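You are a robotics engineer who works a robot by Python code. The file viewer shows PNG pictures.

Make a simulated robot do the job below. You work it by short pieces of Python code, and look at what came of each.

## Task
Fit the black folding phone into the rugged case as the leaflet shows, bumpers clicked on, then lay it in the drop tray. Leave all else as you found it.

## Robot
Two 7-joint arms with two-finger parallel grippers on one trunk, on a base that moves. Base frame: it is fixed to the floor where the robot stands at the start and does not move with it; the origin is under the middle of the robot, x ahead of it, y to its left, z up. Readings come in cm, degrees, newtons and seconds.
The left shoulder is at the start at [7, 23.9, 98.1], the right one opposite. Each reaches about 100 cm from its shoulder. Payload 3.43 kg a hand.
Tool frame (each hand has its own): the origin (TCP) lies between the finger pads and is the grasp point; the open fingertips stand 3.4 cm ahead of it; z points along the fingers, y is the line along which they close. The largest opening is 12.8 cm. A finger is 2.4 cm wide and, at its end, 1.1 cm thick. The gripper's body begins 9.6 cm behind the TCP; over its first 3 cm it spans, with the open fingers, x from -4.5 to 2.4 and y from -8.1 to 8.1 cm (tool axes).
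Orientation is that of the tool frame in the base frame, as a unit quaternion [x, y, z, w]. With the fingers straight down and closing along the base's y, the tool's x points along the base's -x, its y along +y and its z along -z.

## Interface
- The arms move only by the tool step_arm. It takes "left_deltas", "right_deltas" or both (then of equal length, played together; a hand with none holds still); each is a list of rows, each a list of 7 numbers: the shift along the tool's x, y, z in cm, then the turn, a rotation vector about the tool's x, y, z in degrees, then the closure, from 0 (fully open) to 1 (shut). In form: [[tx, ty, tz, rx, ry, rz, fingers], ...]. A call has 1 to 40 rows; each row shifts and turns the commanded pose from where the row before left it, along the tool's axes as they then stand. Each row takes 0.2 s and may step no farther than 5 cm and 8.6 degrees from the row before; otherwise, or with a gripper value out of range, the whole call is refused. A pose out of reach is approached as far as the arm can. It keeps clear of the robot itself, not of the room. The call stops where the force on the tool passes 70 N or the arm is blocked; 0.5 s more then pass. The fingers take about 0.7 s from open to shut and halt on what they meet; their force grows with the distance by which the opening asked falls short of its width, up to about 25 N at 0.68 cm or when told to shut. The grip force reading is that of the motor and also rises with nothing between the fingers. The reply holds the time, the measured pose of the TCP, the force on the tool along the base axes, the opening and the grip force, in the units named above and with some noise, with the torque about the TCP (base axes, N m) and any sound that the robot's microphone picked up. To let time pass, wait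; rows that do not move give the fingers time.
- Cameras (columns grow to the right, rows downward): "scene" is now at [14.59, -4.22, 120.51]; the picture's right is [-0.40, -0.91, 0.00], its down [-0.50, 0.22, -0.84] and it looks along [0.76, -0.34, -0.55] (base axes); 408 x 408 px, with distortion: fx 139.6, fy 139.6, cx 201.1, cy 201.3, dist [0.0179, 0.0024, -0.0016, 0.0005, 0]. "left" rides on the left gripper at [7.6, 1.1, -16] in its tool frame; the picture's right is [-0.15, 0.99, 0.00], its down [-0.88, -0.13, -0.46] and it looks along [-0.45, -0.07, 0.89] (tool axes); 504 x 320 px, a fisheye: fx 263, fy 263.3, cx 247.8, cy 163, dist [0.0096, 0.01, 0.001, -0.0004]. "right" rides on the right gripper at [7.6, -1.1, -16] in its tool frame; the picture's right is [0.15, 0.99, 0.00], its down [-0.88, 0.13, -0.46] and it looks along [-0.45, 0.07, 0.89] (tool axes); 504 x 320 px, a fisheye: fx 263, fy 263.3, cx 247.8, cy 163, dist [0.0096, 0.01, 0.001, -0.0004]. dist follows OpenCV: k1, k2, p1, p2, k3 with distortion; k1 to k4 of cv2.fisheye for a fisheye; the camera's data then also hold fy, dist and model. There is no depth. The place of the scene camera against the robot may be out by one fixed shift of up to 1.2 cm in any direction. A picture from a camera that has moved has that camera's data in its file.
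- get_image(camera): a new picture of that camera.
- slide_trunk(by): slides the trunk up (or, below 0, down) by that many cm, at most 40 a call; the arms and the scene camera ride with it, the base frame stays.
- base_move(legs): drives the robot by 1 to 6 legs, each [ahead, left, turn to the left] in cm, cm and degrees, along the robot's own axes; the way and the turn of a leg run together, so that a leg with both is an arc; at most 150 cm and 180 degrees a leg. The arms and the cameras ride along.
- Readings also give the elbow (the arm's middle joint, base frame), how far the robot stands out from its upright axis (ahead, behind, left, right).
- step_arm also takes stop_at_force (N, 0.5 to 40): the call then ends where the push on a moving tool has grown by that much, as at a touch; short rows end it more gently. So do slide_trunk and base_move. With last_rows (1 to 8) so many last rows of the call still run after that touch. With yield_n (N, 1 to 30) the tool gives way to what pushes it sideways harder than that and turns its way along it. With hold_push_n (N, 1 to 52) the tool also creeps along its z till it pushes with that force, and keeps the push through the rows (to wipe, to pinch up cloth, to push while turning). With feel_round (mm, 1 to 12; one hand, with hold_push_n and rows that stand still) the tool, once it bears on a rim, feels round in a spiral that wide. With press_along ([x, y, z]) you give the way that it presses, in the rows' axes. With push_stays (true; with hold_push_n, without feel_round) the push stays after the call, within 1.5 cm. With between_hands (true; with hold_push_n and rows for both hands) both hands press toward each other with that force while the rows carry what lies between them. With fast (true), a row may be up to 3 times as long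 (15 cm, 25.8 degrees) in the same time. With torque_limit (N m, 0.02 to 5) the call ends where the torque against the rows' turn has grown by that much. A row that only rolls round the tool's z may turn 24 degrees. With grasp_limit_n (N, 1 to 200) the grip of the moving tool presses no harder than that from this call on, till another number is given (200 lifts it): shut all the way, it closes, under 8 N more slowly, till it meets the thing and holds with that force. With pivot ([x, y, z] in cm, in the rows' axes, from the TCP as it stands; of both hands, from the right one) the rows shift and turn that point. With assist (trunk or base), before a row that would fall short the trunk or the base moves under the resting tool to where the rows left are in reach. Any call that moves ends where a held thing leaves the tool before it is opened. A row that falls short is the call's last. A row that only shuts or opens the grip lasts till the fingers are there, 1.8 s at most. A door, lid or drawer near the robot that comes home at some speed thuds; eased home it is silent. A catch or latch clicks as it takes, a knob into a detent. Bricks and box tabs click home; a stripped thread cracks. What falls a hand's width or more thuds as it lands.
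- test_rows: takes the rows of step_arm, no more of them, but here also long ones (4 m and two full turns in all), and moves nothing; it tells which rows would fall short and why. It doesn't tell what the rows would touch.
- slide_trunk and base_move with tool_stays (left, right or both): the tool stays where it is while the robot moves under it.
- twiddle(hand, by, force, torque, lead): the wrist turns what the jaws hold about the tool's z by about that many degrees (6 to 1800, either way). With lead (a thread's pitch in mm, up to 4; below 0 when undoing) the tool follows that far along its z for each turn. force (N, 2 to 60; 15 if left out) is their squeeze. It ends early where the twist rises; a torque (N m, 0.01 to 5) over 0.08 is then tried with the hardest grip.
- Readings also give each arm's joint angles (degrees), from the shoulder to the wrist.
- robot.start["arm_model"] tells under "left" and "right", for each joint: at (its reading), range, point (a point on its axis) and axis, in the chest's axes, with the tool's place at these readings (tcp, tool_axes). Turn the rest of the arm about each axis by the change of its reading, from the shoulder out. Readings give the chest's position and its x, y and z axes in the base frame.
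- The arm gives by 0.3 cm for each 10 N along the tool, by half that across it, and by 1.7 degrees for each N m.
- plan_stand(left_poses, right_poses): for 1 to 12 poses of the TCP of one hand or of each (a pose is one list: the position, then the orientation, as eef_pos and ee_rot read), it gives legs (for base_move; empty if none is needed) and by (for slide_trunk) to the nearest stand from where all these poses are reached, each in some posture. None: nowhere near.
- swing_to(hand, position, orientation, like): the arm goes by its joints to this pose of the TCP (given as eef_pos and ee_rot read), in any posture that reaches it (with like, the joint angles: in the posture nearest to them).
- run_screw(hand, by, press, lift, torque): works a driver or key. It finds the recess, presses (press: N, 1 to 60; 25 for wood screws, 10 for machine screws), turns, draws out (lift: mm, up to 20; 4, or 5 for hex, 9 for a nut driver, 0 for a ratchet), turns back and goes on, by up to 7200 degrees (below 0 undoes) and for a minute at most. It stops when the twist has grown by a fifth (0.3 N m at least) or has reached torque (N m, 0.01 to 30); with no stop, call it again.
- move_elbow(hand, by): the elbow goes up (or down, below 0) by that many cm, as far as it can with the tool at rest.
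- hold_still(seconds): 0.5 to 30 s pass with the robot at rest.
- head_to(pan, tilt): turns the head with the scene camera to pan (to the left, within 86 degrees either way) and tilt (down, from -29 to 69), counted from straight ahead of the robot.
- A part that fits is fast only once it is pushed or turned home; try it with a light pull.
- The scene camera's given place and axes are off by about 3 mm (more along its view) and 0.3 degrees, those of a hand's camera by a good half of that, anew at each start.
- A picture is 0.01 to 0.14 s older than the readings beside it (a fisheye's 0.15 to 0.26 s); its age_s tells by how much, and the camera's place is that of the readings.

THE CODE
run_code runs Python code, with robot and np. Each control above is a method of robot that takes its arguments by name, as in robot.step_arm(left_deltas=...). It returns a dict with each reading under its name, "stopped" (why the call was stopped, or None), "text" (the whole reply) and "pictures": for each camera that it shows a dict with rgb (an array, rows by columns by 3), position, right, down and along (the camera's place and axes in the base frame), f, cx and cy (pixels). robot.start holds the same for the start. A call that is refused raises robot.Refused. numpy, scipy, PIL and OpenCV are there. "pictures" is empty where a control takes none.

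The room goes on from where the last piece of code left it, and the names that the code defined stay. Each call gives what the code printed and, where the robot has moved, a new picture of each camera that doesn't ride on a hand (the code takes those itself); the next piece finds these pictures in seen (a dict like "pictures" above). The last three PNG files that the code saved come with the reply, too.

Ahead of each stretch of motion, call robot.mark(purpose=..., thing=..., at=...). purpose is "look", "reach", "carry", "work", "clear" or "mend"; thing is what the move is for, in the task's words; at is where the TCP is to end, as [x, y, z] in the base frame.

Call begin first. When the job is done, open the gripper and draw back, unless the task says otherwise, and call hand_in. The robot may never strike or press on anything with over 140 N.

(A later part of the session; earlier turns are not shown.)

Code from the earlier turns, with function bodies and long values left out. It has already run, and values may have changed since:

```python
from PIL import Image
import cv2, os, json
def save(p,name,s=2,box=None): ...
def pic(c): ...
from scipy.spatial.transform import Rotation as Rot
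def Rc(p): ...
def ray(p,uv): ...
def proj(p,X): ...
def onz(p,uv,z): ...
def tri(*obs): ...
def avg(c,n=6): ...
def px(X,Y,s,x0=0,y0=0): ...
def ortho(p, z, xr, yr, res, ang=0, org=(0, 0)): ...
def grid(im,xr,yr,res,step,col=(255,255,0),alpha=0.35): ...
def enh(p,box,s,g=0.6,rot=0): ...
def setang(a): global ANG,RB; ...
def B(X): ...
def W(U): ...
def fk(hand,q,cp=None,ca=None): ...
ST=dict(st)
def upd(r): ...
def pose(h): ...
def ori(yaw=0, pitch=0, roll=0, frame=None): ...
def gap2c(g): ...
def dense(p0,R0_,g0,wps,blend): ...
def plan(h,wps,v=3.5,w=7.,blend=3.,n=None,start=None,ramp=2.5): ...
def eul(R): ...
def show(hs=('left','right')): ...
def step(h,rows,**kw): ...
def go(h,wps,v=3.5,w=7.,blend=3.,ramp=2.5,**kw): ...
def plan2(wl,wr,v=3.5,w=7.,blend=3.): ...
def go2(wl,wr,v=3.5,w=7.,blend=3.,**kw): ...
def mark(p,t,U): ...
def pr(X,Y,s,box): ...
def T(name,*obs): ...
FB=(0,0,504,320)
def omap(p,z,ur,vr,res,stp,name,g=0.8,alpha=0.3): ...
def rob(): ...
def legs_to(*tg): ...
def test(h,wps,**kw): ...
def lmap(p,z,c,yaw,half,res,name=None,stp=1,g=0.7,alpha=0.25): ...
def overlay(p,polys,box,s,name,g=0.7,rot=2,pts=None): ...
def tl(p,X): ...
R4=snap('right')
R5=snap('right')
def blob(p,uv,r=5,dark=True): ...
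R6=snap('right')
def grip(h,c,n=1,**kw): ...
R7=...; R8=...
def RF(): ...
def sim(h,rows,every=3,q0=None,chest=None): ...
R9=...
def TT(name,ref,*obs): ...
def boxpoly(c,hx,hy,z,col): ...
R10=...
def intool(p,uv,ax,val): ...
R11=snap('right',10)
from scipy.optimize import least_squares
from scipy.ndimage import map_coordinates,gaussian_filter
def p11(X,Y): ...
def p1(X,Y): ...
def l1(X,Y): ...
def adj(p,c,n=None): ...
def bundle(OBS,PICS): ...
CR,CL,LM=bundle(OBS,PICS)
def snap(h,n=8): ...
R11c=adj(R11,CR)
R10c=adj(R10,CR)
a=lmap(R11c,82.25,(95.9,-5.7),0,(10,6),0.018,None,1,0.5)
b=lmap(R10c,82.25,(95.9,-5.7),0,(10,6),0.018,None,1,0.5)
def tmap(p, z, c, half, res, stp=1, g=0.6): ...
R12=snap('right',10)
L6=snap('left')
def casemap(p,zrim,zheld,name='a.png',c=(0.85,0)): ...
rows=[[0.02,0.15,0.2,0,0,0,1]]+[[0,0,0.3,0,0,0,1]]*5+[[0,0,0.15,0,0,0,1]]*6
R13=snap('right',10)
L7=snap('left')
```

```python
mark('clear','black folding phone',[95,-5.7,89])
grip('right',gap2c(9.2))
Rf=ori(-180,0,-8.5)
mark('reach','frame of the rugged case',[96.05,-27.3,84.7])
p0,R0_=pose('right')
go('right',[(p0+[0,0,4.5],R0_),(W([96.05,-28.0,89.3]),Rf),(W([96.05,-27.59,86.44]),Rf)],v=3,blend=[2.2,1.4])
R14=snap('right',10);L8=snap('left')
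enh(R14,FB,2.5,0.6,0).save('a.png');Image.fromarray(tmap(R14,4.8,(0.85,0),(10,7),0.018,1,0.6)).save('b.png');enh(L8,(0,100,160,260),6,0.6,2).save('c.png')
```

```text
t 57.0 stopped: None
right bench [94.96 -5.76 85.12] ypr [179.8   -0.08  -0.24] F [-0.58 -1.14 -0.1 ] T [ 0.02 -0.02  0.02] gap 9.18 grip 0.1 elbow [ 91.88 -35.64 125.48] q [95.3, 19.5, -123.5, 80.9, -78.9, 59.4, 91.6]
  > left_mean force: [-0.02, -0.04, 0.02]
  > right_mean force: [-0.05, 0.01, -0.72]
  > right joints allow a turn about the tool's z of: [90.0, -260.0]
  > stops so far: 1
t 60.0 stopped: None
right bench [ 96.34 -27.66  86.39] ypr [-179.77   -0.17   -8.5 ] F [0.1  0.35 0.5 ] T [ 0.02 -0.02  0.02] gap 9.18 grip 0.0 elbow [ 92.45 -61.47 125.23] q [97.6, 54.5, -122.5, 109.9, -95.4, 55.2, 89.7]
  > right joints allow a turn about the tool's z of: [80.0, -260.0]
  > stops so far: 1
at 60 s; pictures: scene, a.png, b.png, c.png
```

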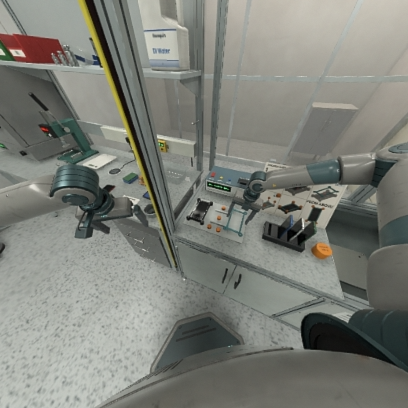

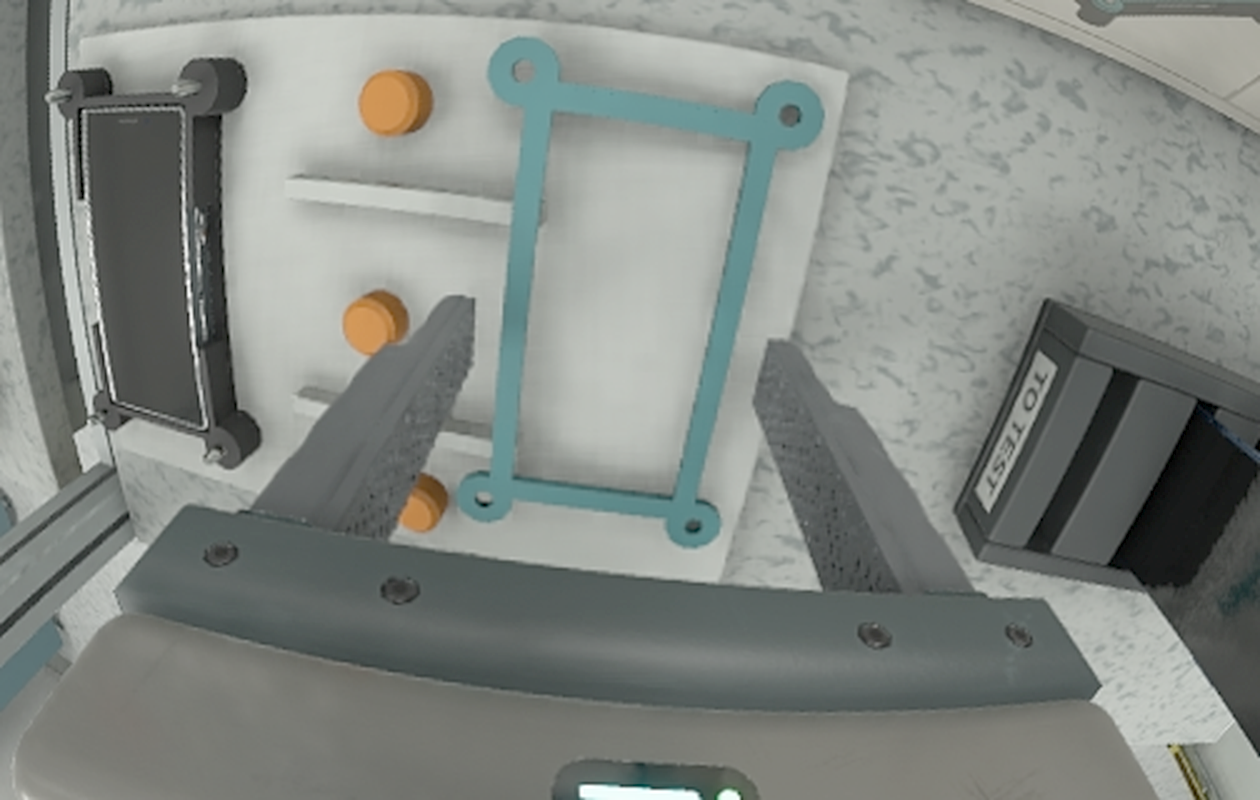

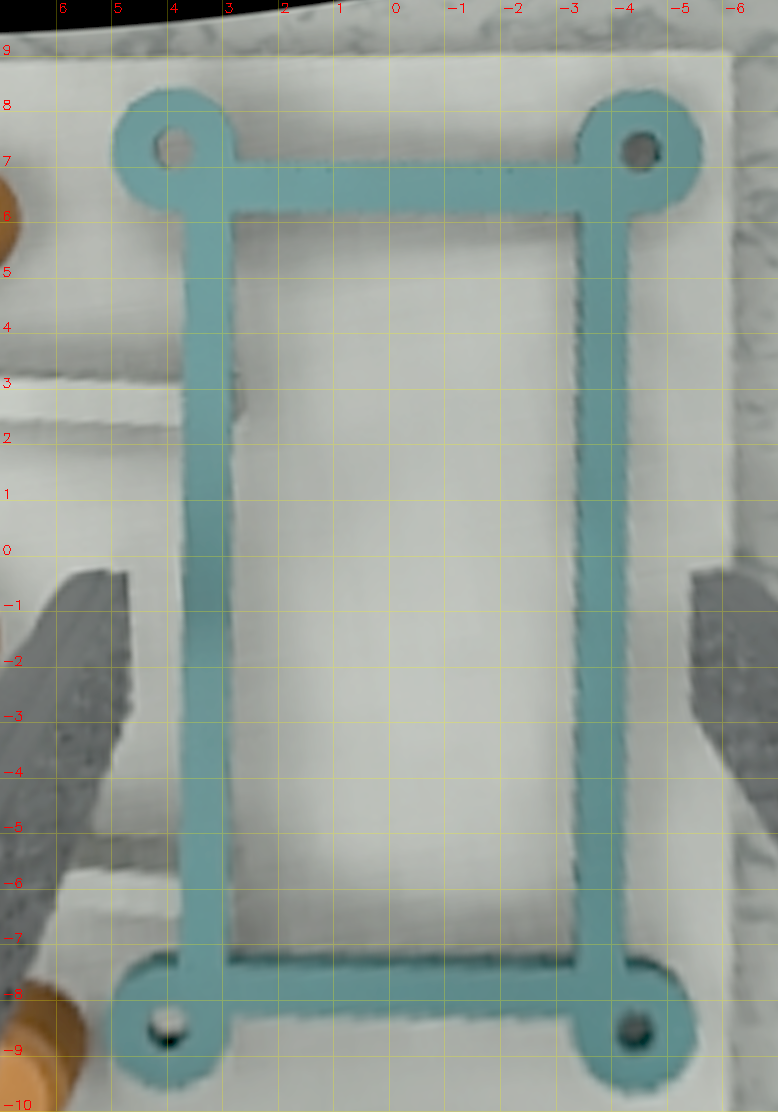

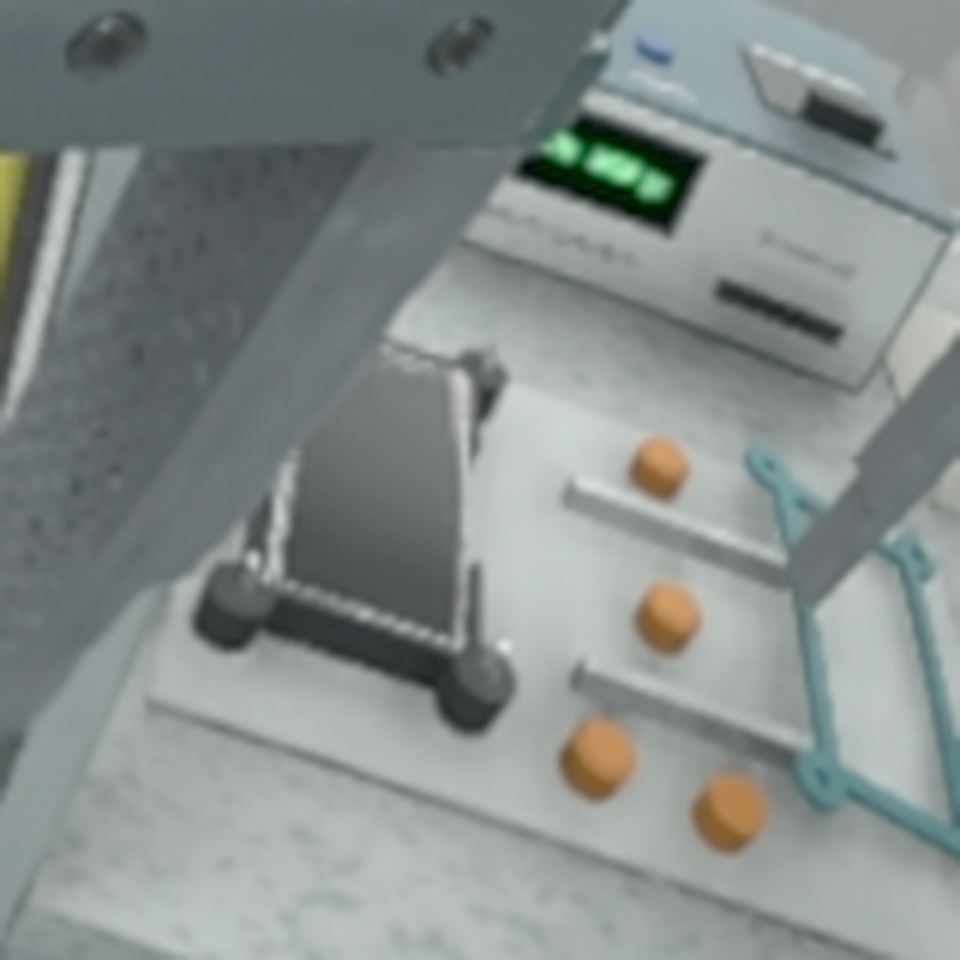

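```python
g=gap2c(9.2)
rows=[[-0.3,0.12,0.3,0,0,0.18,g],[-0.3,0.13,0.4,0,0,0.17,g],[0,0,0.4,0,0,0,g],[0,0,0.3,0,0,0,g]]+[[0,0,0.1,0,0,0,g]]*8
step('right',rows,stop_at_force=2.5)
R15=snap('right',10);L9=snap('left')
enh(R15,(150,80,360,200),6,0.6,0).save('a.png');Image.fromarray(tmap(R15,3.0,(0.85,0),(10,7),0.018,1,0.6)).save('b.png');enh(L9,(0,110,70,200),11,0.6,2).save('c.png')
```

```text
t 62.4 stopped: stopped in row 10 (right hand): the force on the tool changed by as much as was asked; the commanded pose now lies on the row's line, as far along as the tool got
right bench [ 95.81 -27.68  84.75] ypr [179.77  -0.06  -8.26] F [-0.25  0.76  0.5 ] T [ 0.01 -0.01  0.02] gap 9.18 grip 0.0 elbow [ 92.85 -61.07 123.94] q [95.7, 53.9, -122.6, 109.9, -97.3, 54.2, 91.6]
  > right joints allow a turn about the tool's z of: [80.0, -260.0]
  > stops so far: 1
  > stopped in row 10 (right hand): the force on the tool changed by as much as was asked; the commanded pose now lies on the row's line, as far along as the tool got
at 62 s; pictures: scene, a.png, b.png, c.png
```

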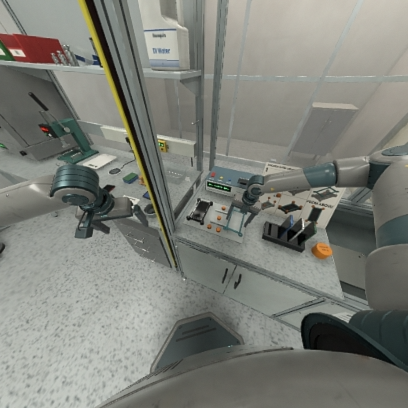

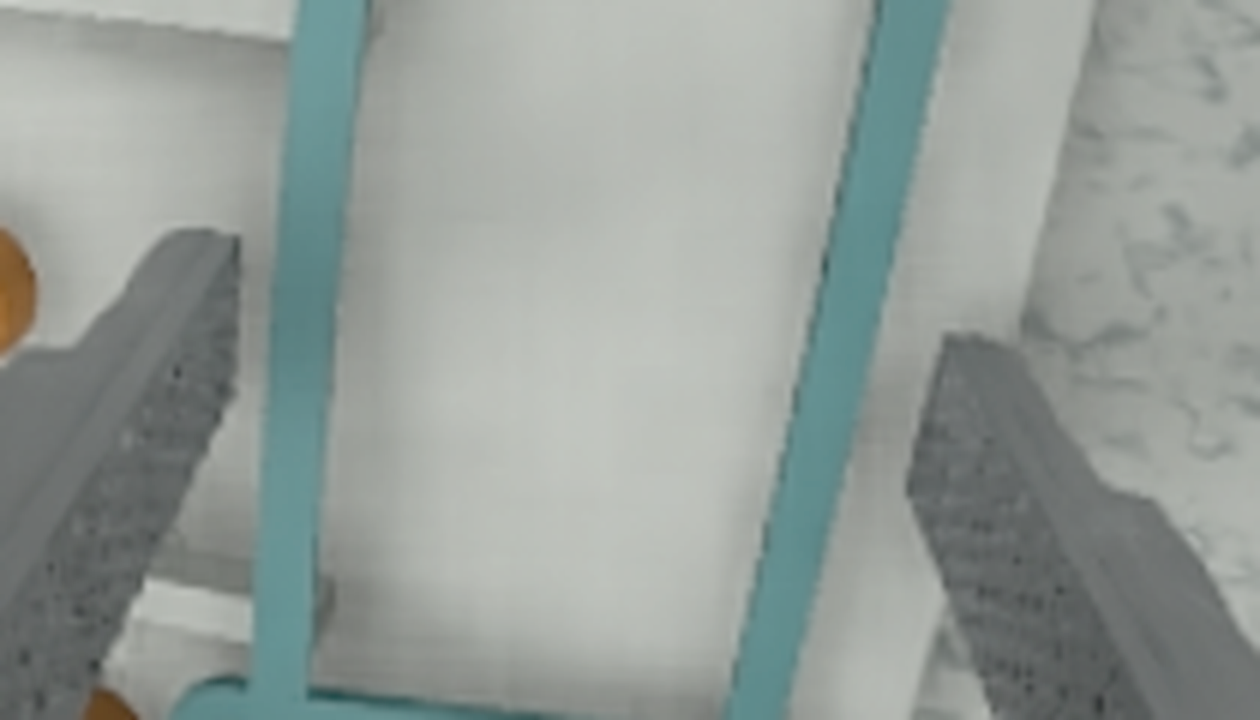

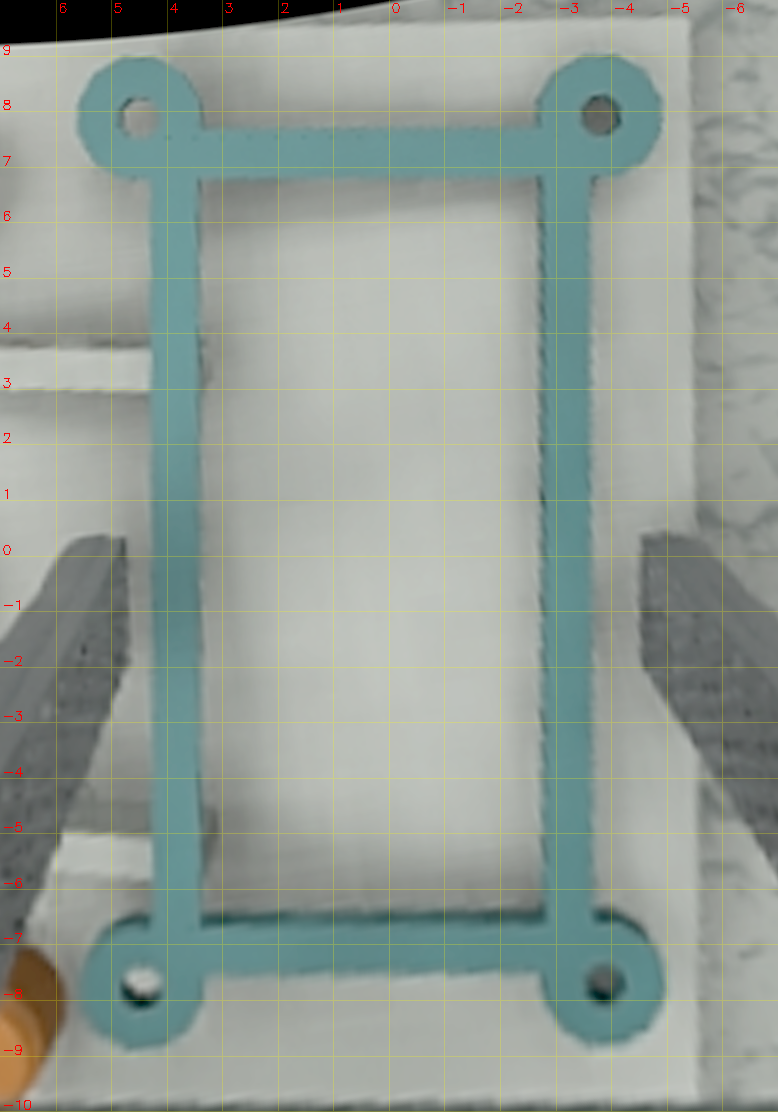

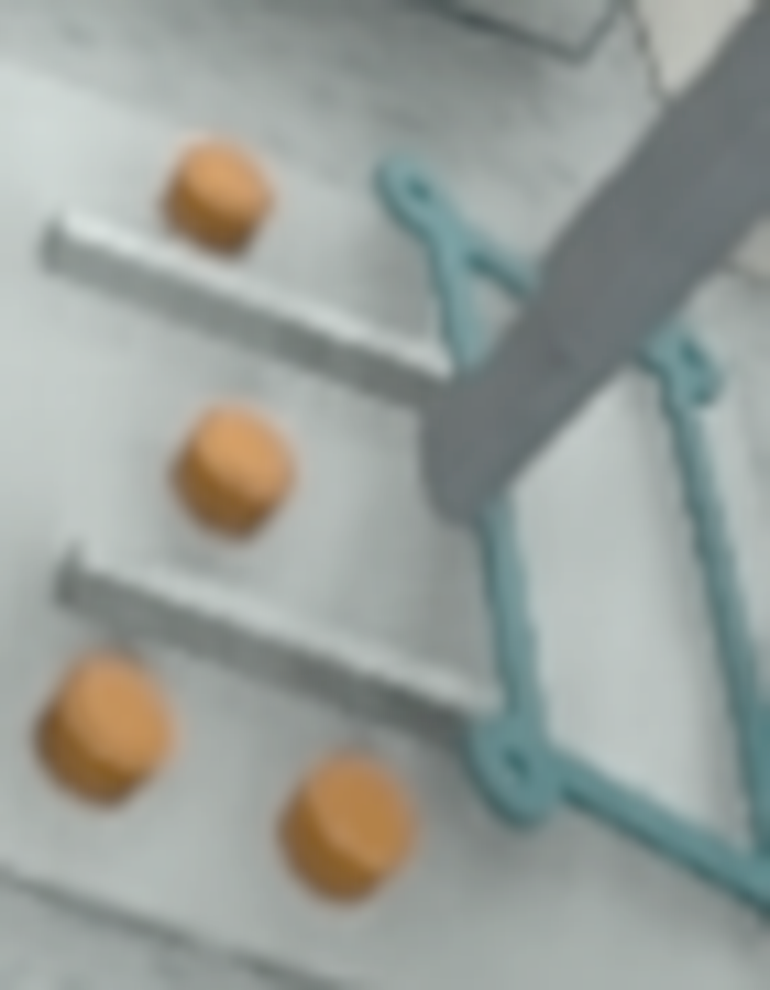

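```python
step('right',[[0,-0.1,0.03,0,0,0,gap2c(8.9)],[0,-0.08,0.04,0,0,0,gap2c(8.5)],[0,0,0.02,0,0,0,gap2c(8.0)],[0,0,0,0,0,0,1]])
R16=snap('right',10);L9=snap('left')
enh(R16,(150,80,360,200),6,0.6,0).save('a.png');Image.fromarray(tmap(R16,3.0,(0.85,0),(10,7),0.018,1,0.6)).save('b.png');enh(L9,(0,110,70,200),11,0.6,2).save('c.png')
```

```text
t 63.9 stopped: None
right bench [ 95.79 -27.34  84.69] ypr [179.76  -0.04  -8.37] F [ 0.38 -0.19  2.  ] T [ 0.03 -0.07 -0.02] gap 7.77 grip 25.0 elbow [ 92.73 -60.49 124.26] q [95.5, 53.7, -122.3, 109.7, -97.2, 54.2, 91.6]
  > right joints allow a turn about the tool's z of: [80.0, -260.0]
  > stops so far: 1
at 64 s; pictures: scene, a.png, b.png, c.png
```

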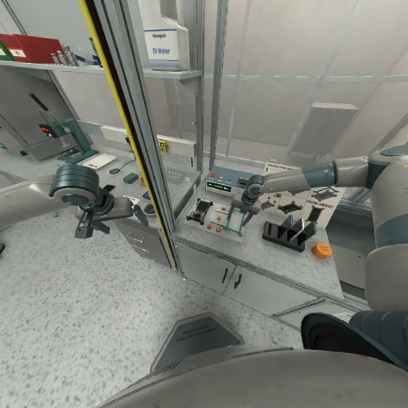

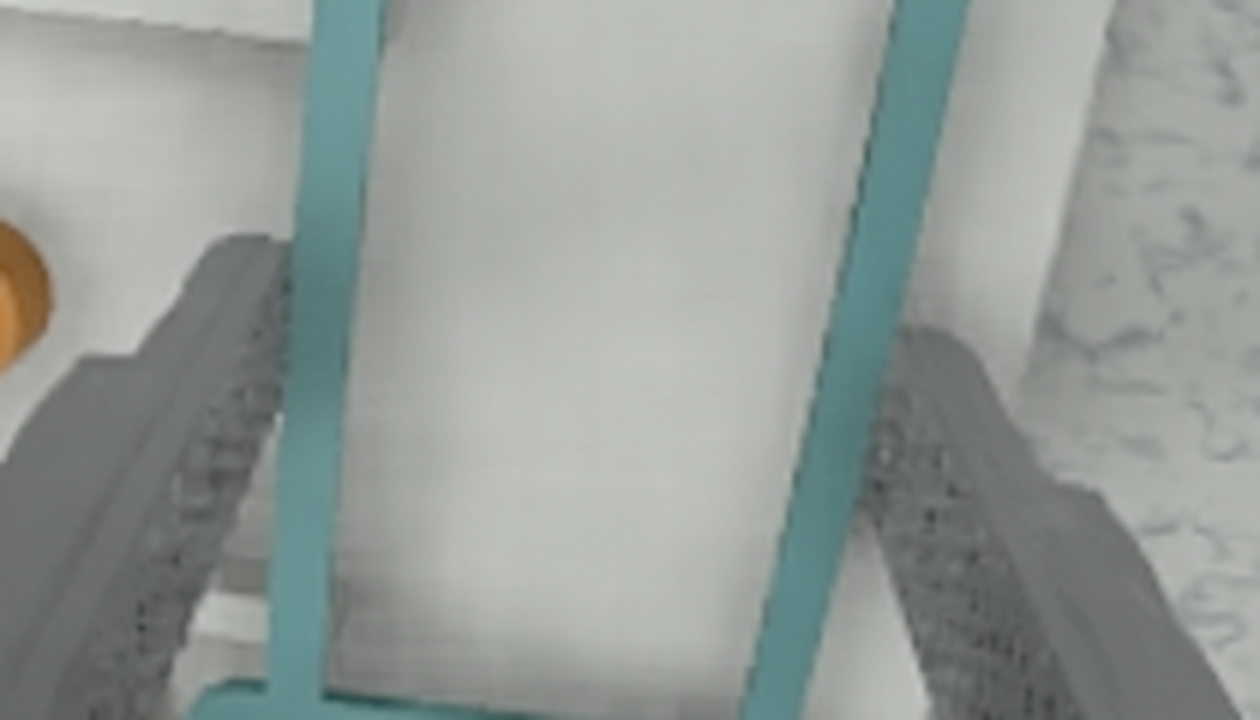

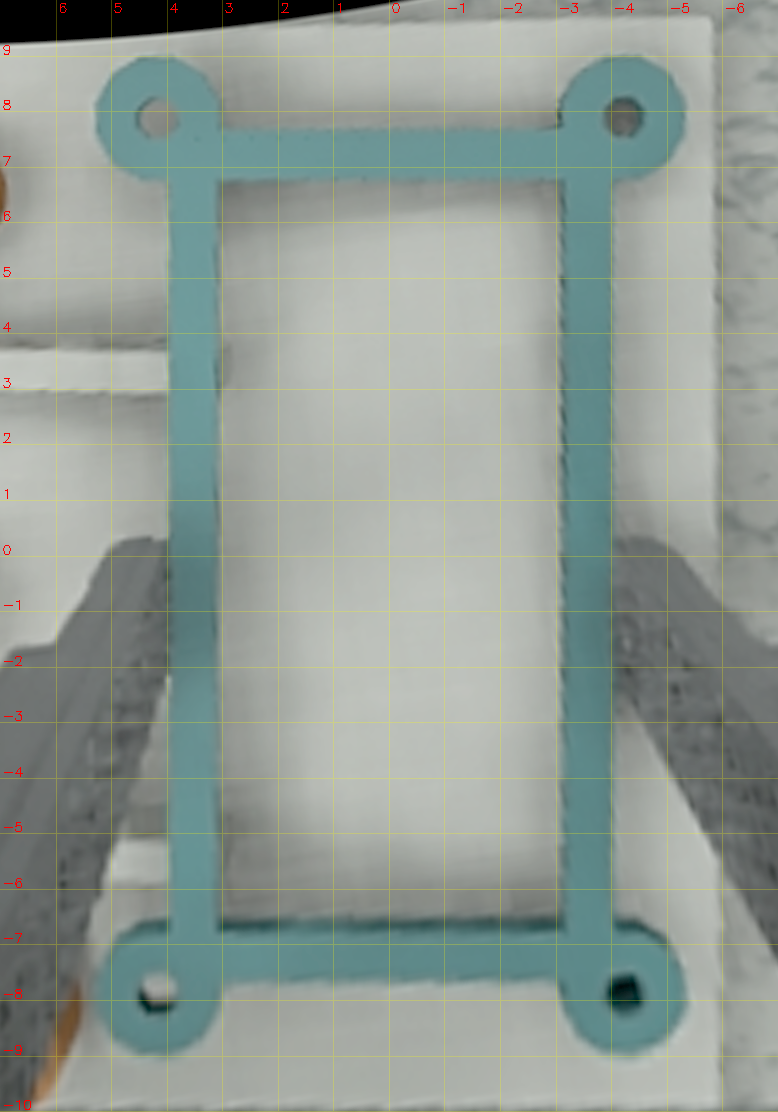

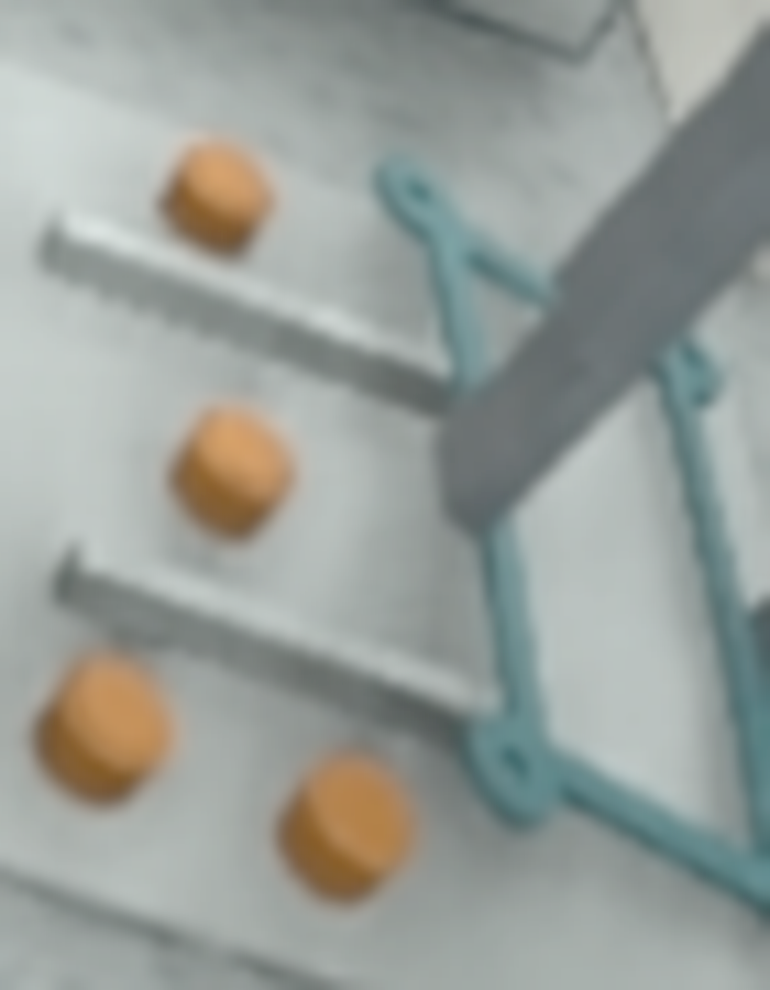

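```python
def onv(p,uv,v):
    o=B(p['position']);d=B(ray(p,uv));return o+d*(v-o[1])/d[1]
print(onv(R14,px(172,90,2.5),-9.85),onv(R14,px(197,88,2.5),-9.85),onv(R14,px(45,97,2.5),-1.55))
enh(R14,(10,10,180,90),8,0.55,0).save('c.png')
mark('carry','frame of the rugged case',[94.9,-5.7,85.6])
p0,R0_=pose('right')
go('right',[(p0+[0,0,5.2],R0_),(W([94.9,-5.72,89.9]),ori(-180)),(W([94.9,-5.72,87.9]),ori(-180))],v=2.6,blend=[2.6,1.0])
R17=snap('right',10);L10=snap('left')
casemap(R17,82.4,2.87);enh(L10,(0,100,160,260),6,0.6,2).save('b.png')
```

```text
[103.56  -9.85  83.59] [103.56  -9.85  82.2 ] [103.62  -1.55  83.71]
t 67.4 stopped: None
right bench [94.83 -5.54 88.  ] ypr [-179.62    0.04   -0.23] F [ 0.19 -0.25 -0.6 ] T [0.01 0.04 0.  ] gap 7.77 grip 24.5 elbow [ 92.67 -37.19 124.91] q [94.3, 21.9, -116.0, 82.5, -82.4, 66.2, 92.4]
  > right joints allow a turn about the tool's z of: [80.0, -260.0]
  > stops so far: 1
at 67 s; pictures: scene, c.png, a.png, b.png
```

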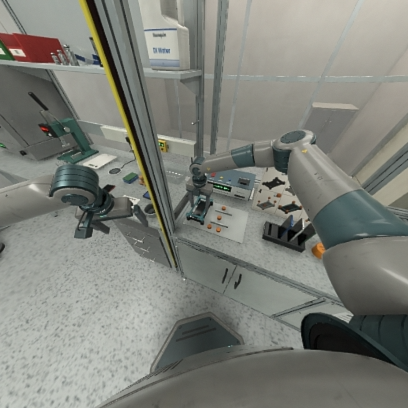

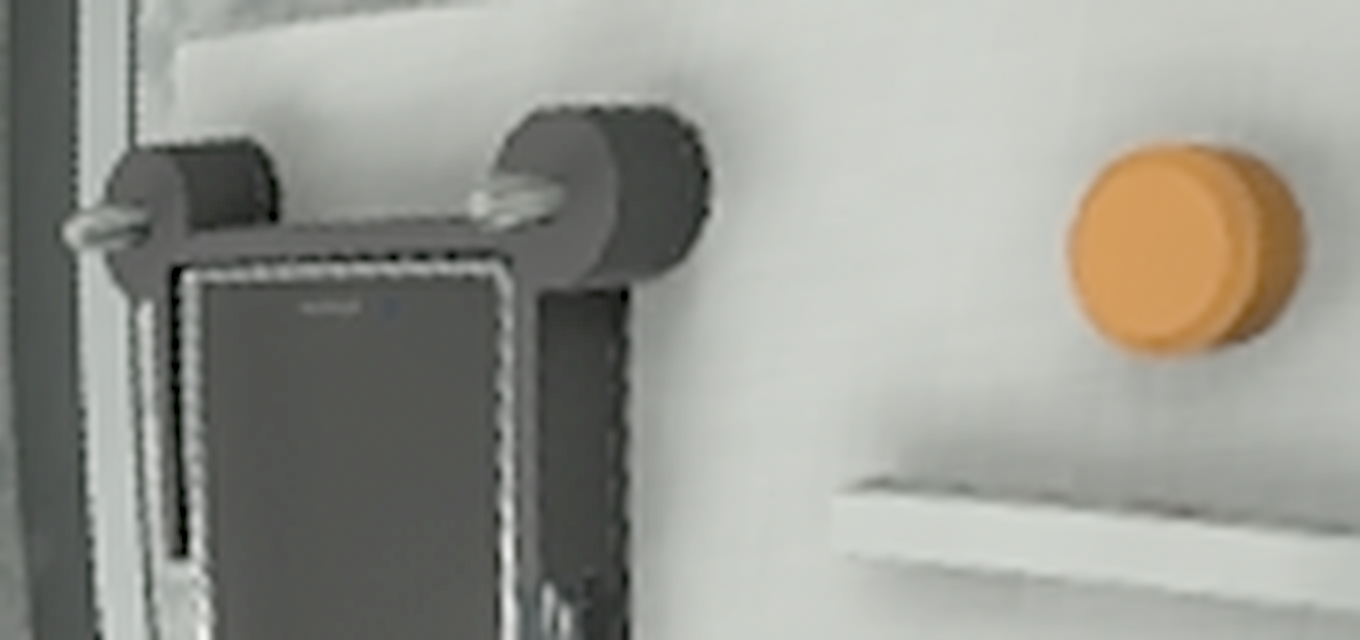

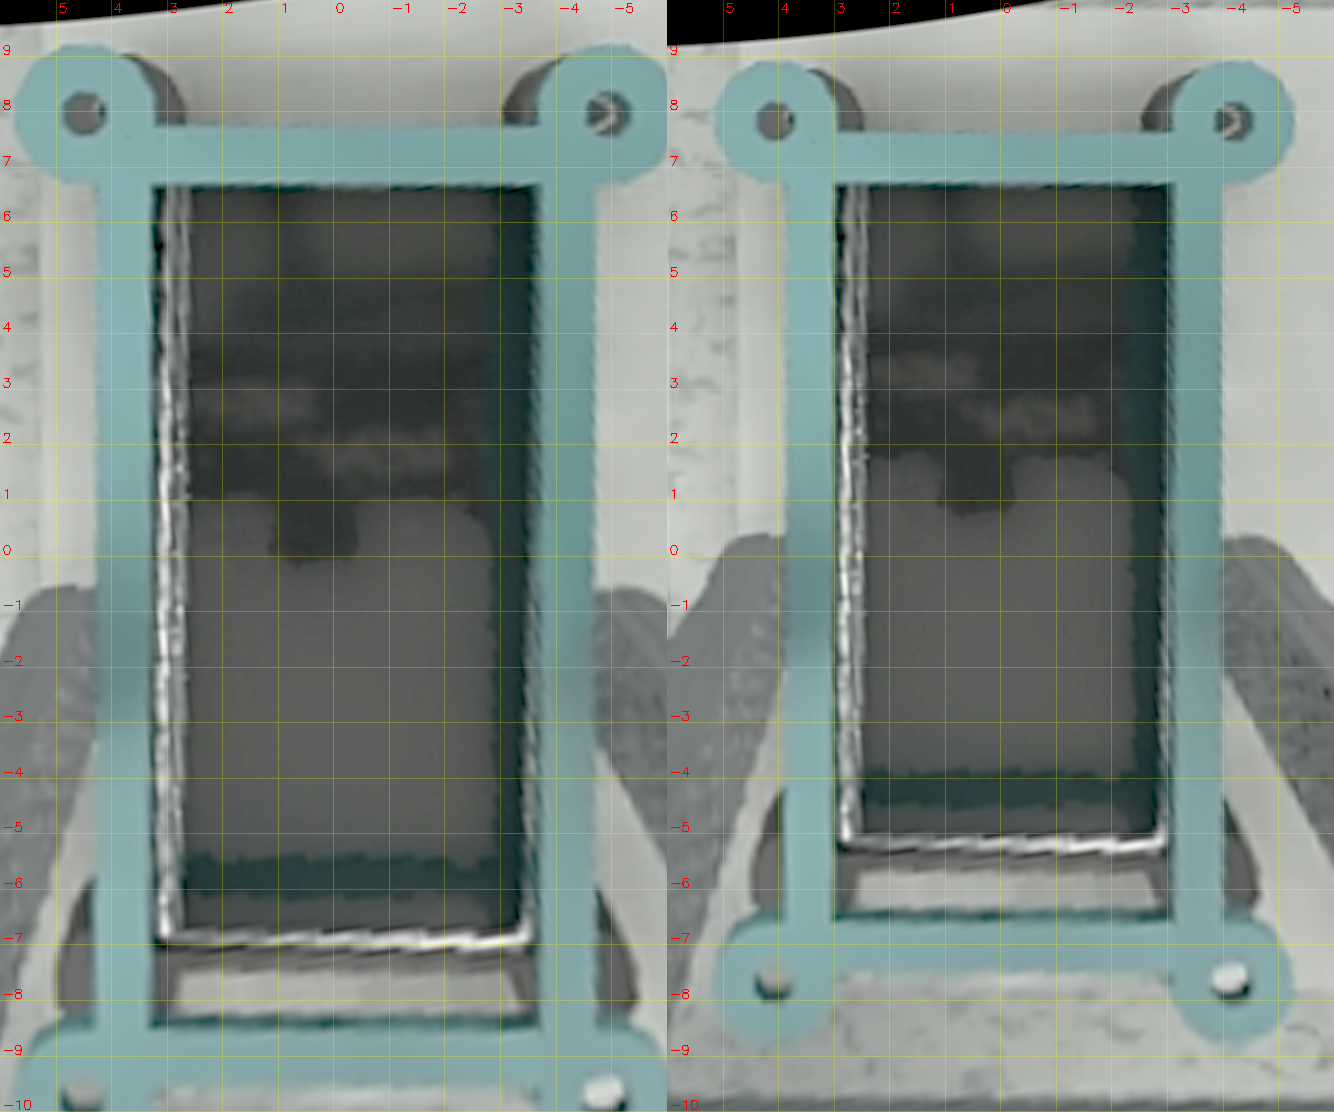

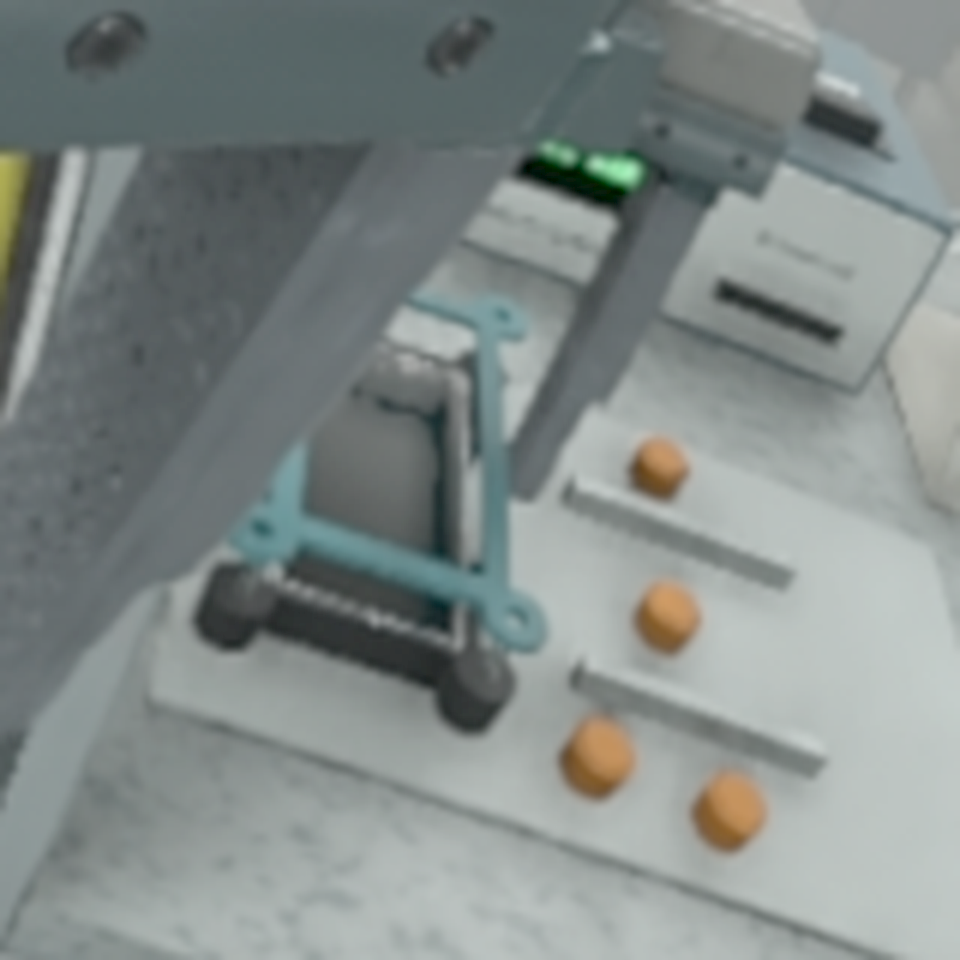

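```python
HX,HY=7.84,4.16
def frame_model(hx=HX,hy=HY):
    P=[];N=[]
    for s in(1,-1):
        for x in np.arange(-6,6.1,0.5):
            if abs(x+1.5)>2.5: P.append([x,s*(hy-0.2),0]);N.append([0,s,0])
        for y in np.arange(-2.5,2.6,0.4): P.append([s*(hx-0.2),y,0]);N.append([s,0,0])
        for t in(1,-1):
            for a in np.radians(np.arange(-20,101 if s>0 else 80,10)):
                n=np.array([s*np.cos(a),t*np.sin(a),0]);P.append(np.array([s*hx,t*hy,0])+1.1*n);N.append(n)
    return np.array(P),np.array(N)
def edges(p,F_,Pw,Nw,rng=3.):
    a=proj(p,Pw);tan=np.cross(Nw,[0,0,1.]);t=proj(p,Pw+0.02*tan)-a;n=np.c_[-t[:,1],t[:,0]];n/=np.linalg.norm(n,axis=1,keepdims=True)
    n*=np.sign(((proj(p,Pw+0.02*Nw)-a)*n).sum(1))[:,None]
    s=np.arange(-rng-1,rng+1.01,0.1);pts=a[:,None]+n[:,None]*s[None,:,None]
    v=map_coordinates(F_,[pts[...,1],pts[...,0]],order=3,mode='nearest');g=v[:,:-20]-v[:,20:];i=g.argmax(1)
    return a+n*s[i+10][:,None],n,g.max(1)
def fitpose(p,F_,P,N,x0,thr,free=range(6),rngs=(5,2.5,1.5)):
    x=np.array(x0,float);free=list(free)
    def wp(x):
        R=Rot.from_rotvec(np.radians(x[3:6])).as_matrix();return tl(p,P@R.T+x[:3]),N@R.T@p['Rt'].T
    for rng in rngs:
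        e,n,g=edges(p,F_,*wp(x),rng);m=g>thr
        def res(z):
            y=x.copy();y[free]=z;return ((proj(p,wp(y)[0])-e)*n).sum(1)[m]
        so=least_squares(res,x[free],loss='soft_l1',f_scale=0.3);x[free]=so.x
    return x,np.round(np.median(np.abs(so.fun)),2),int(m.sum())
def teal(p):
    a=p['rgb'].astype(float);return (a[...,1]+a[...,2])/2-a[...,0]
for p,x0 in[(R14,[.25,.25,4.65,0,0,0]),(R15,[.95,-.3,3.05,0,0,0]),(R16,[.85,0,2.9,0,0,0]),(R17,[.85,0,3.05,0,0,0])]:
    print(fitpose(p,teal(p),*frame_model(),x0,12))
step('right',[[0.05,0.1,0.3,0,0,0,1],[0.04,0.08,0.3,0,0,0,1],[0,0,0.1,0,0,0,1]])
R18=snap('right',10);L10=snap('left')
xf=fitpose(R18,teal(R18),*frame_model(),[.85,0,3.05,0,0,0],12);print(xf)
casemap(R18,82.4,xf[0][2]);enh(L10,(40,110,150,220),9,0.6,2).save('b.png')
```

```text
(array([ 0.3 ,  0.26,  4.6 , -0.24,  0.1 ,  0.37]), np.float64(0.1), 100)
(array([ 0.92, -0.32,  3.01,  0.19,  0.13, -0.22]), np.float64(0.09), 100)
(array([ 0.89,  0.02,  2.86,  0.09,  0.23, -0.06]), np.float64(0.1), 100)
(array([ 0.84,  0.07,  3.04, -0.1 ,  0.17,  0.09]), np.float64(0.1), 100)
t 68.3 stopped: None
right bench [94.76 -5.93 87.3 ] ypr [-179.62    0.02   -0.11] F [0.54 0.28 0.  ] T [ 0.03 -0.01 -0.01] gap 7.77 grip 25.5 elbow [ 92.58 -37.42 124.59] q [93.9, 22.1, -116.2, 82.6, -82.8, 65.8, 92.4]
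  > right joints allow a turn about the tool's z of: [80.0, -260.0]
  > stops so far: 1
(array([ 0.98,  0.15,  2.99, -0.16,  0.15,  0.13]), np.float64(0.1), 100)
at 68 s; pictures: scene, a.png, b.png
```

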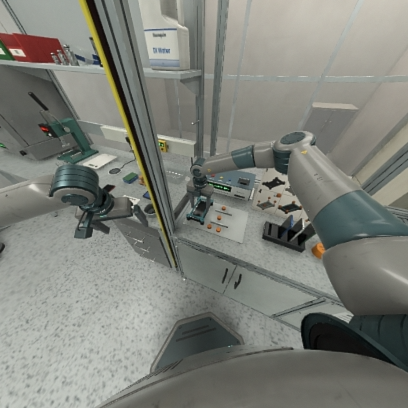

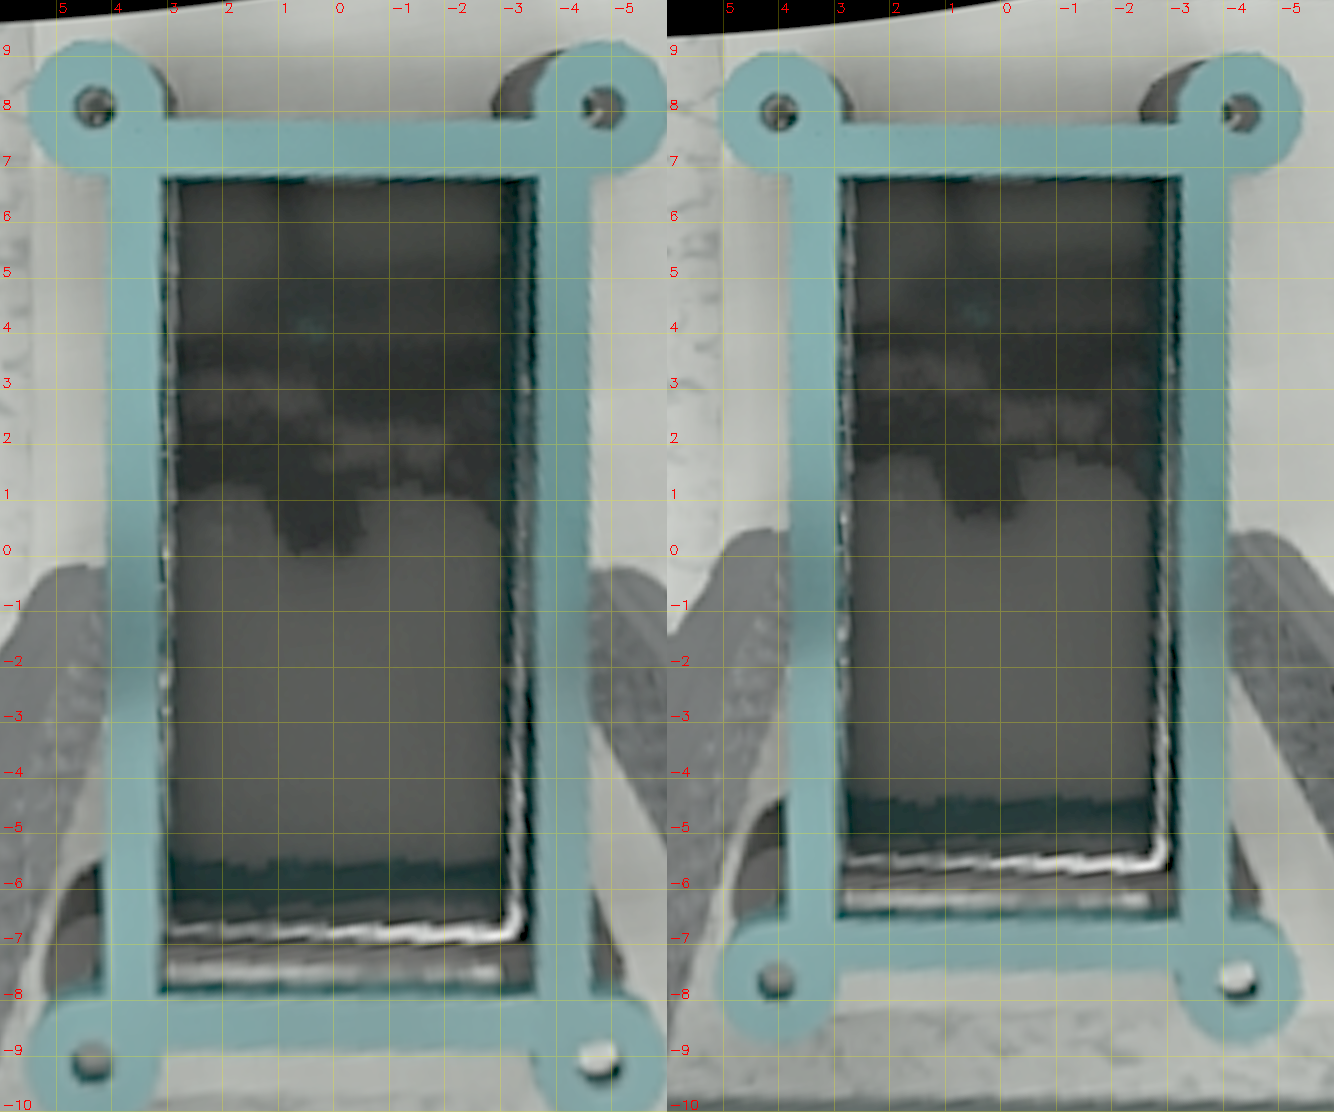

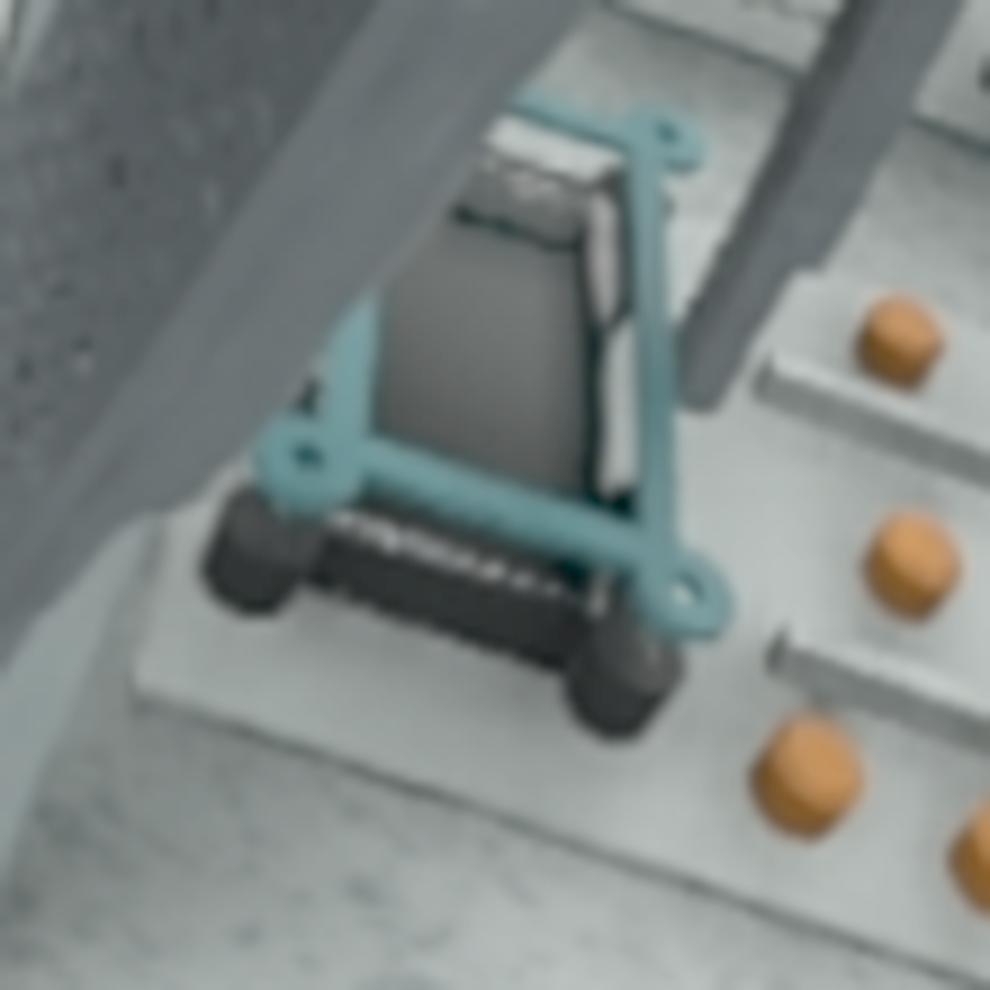

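```python
snaps=[R4,R5,R6,R7,R8,R9,R10,R11]+[p['raw'] for p in(R12,R13,R14,R15,R16,R17,R18)]
ct=np.array([p['Rt'].T@(p['position']-p['tcp']) for p in snaps]);print(ct.mean(0),ct.std(0))
CRm=Rot.from_matrix([p['Rt'].T@Rc(p) for p in snaps]);print(np.degrees((CRm.mean().inv()*CRm).as_rotvec()).std(0))
CT=np.array([7.6,-1.1,-16.05]);CRT=CRm.mean().as_matrix()
def fixp(p):
    raw=p.get('raw',p);q=adj(raw,CR);q['raw']=raw
    q['Rt']=Rot.from_matrix(Rc(raw)@CRT.T).as_matrix();q['tcp']=raw['position']-q['Rt']@CT;return q
_snap=snap
def snap(h,n=8):
    p=_snap(h,n);return fixp(p) if h=='right' else p
for p in (R16,R17,R18): 
    q=fixp(p);print(B(q['tcp']),B(p['tcp']),fitpose(q,teal(q),*frame_model(),[.85,0,3.0,0,0,0],12))
step('right',[[0.02,-0.05,0.1,0,0,0.2,1]]+[[0,0,0.15,0,0,0,1]]*14,stop_at_force=2.5)
R19=snap('right',10);L11=snap('left')
xf=fitpose(R19,teal(R19),*frame_model(),[.85,0,3.05,0,0,0],12);print(xf,B(R19['tcp']))
casemap(R19,82.3,xf[0][2]);enh(L11,(40,110,150,220),9,0.6,2).save('b.png')
```

```text
[  7.62  -1.08 -15.99] [0.1  0.09 0.07]
[0.05 0.09 0.13]
[ 95.85 -27.36  84.79] [ 95.79 -27.34  84.69] (array([ 0.83,  0.02,  2.96, -0.01,  0.2 , -0.03]), np.float64(0.1), 100)
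[94.84 -5.58 87.91] [94.83 -5.54 88.  ] (array([ 0.83,  0.02,  2.95, -0.04,  0.12, -0.03]), np.float64(0.1), 100)
[94.91 -6.06 87.26] [94.76 -5.93 87.3 ] (array([ 0.83,  0.02,  2.95, -0.11,  0.11, -0.03]), np.float64(0.1), 100)
t 71.2 stopped: stopped in row 12 (right hand): the force on the tool changed by as much as was asked; the commanded pose now lies on the row's line, as far along as the tool got
right bench [94.7  -5.83 85.98] ypr [-179.73   -0.08   -0.24] F [0.83 1.32 0.8 ] T [ 0.02 -0.03 -0.09] gap 7.77 grip 25.2 elbow [ 92.57 -37.13 123.45] q [92.6, 21.8, -116.5, 82.0, -83.7, 64.8, 92.5]
  > right joints allow a turn about the tool's z of: [80.0, -260.0]
  > stops so far: 1
  > stopped in row 12 (right hand): the force on the tool changed by as much as was asked; the commanded pose now lies on the row's line, as far along as the tool got
(array([ 0.84,  0.02,  2.95, -0.15,  0.05, -0.03]), np.float64(0.1), 100) [94.87 -5.97 85.89]
at 71 s; pictures: scene, a.png, b.png
```

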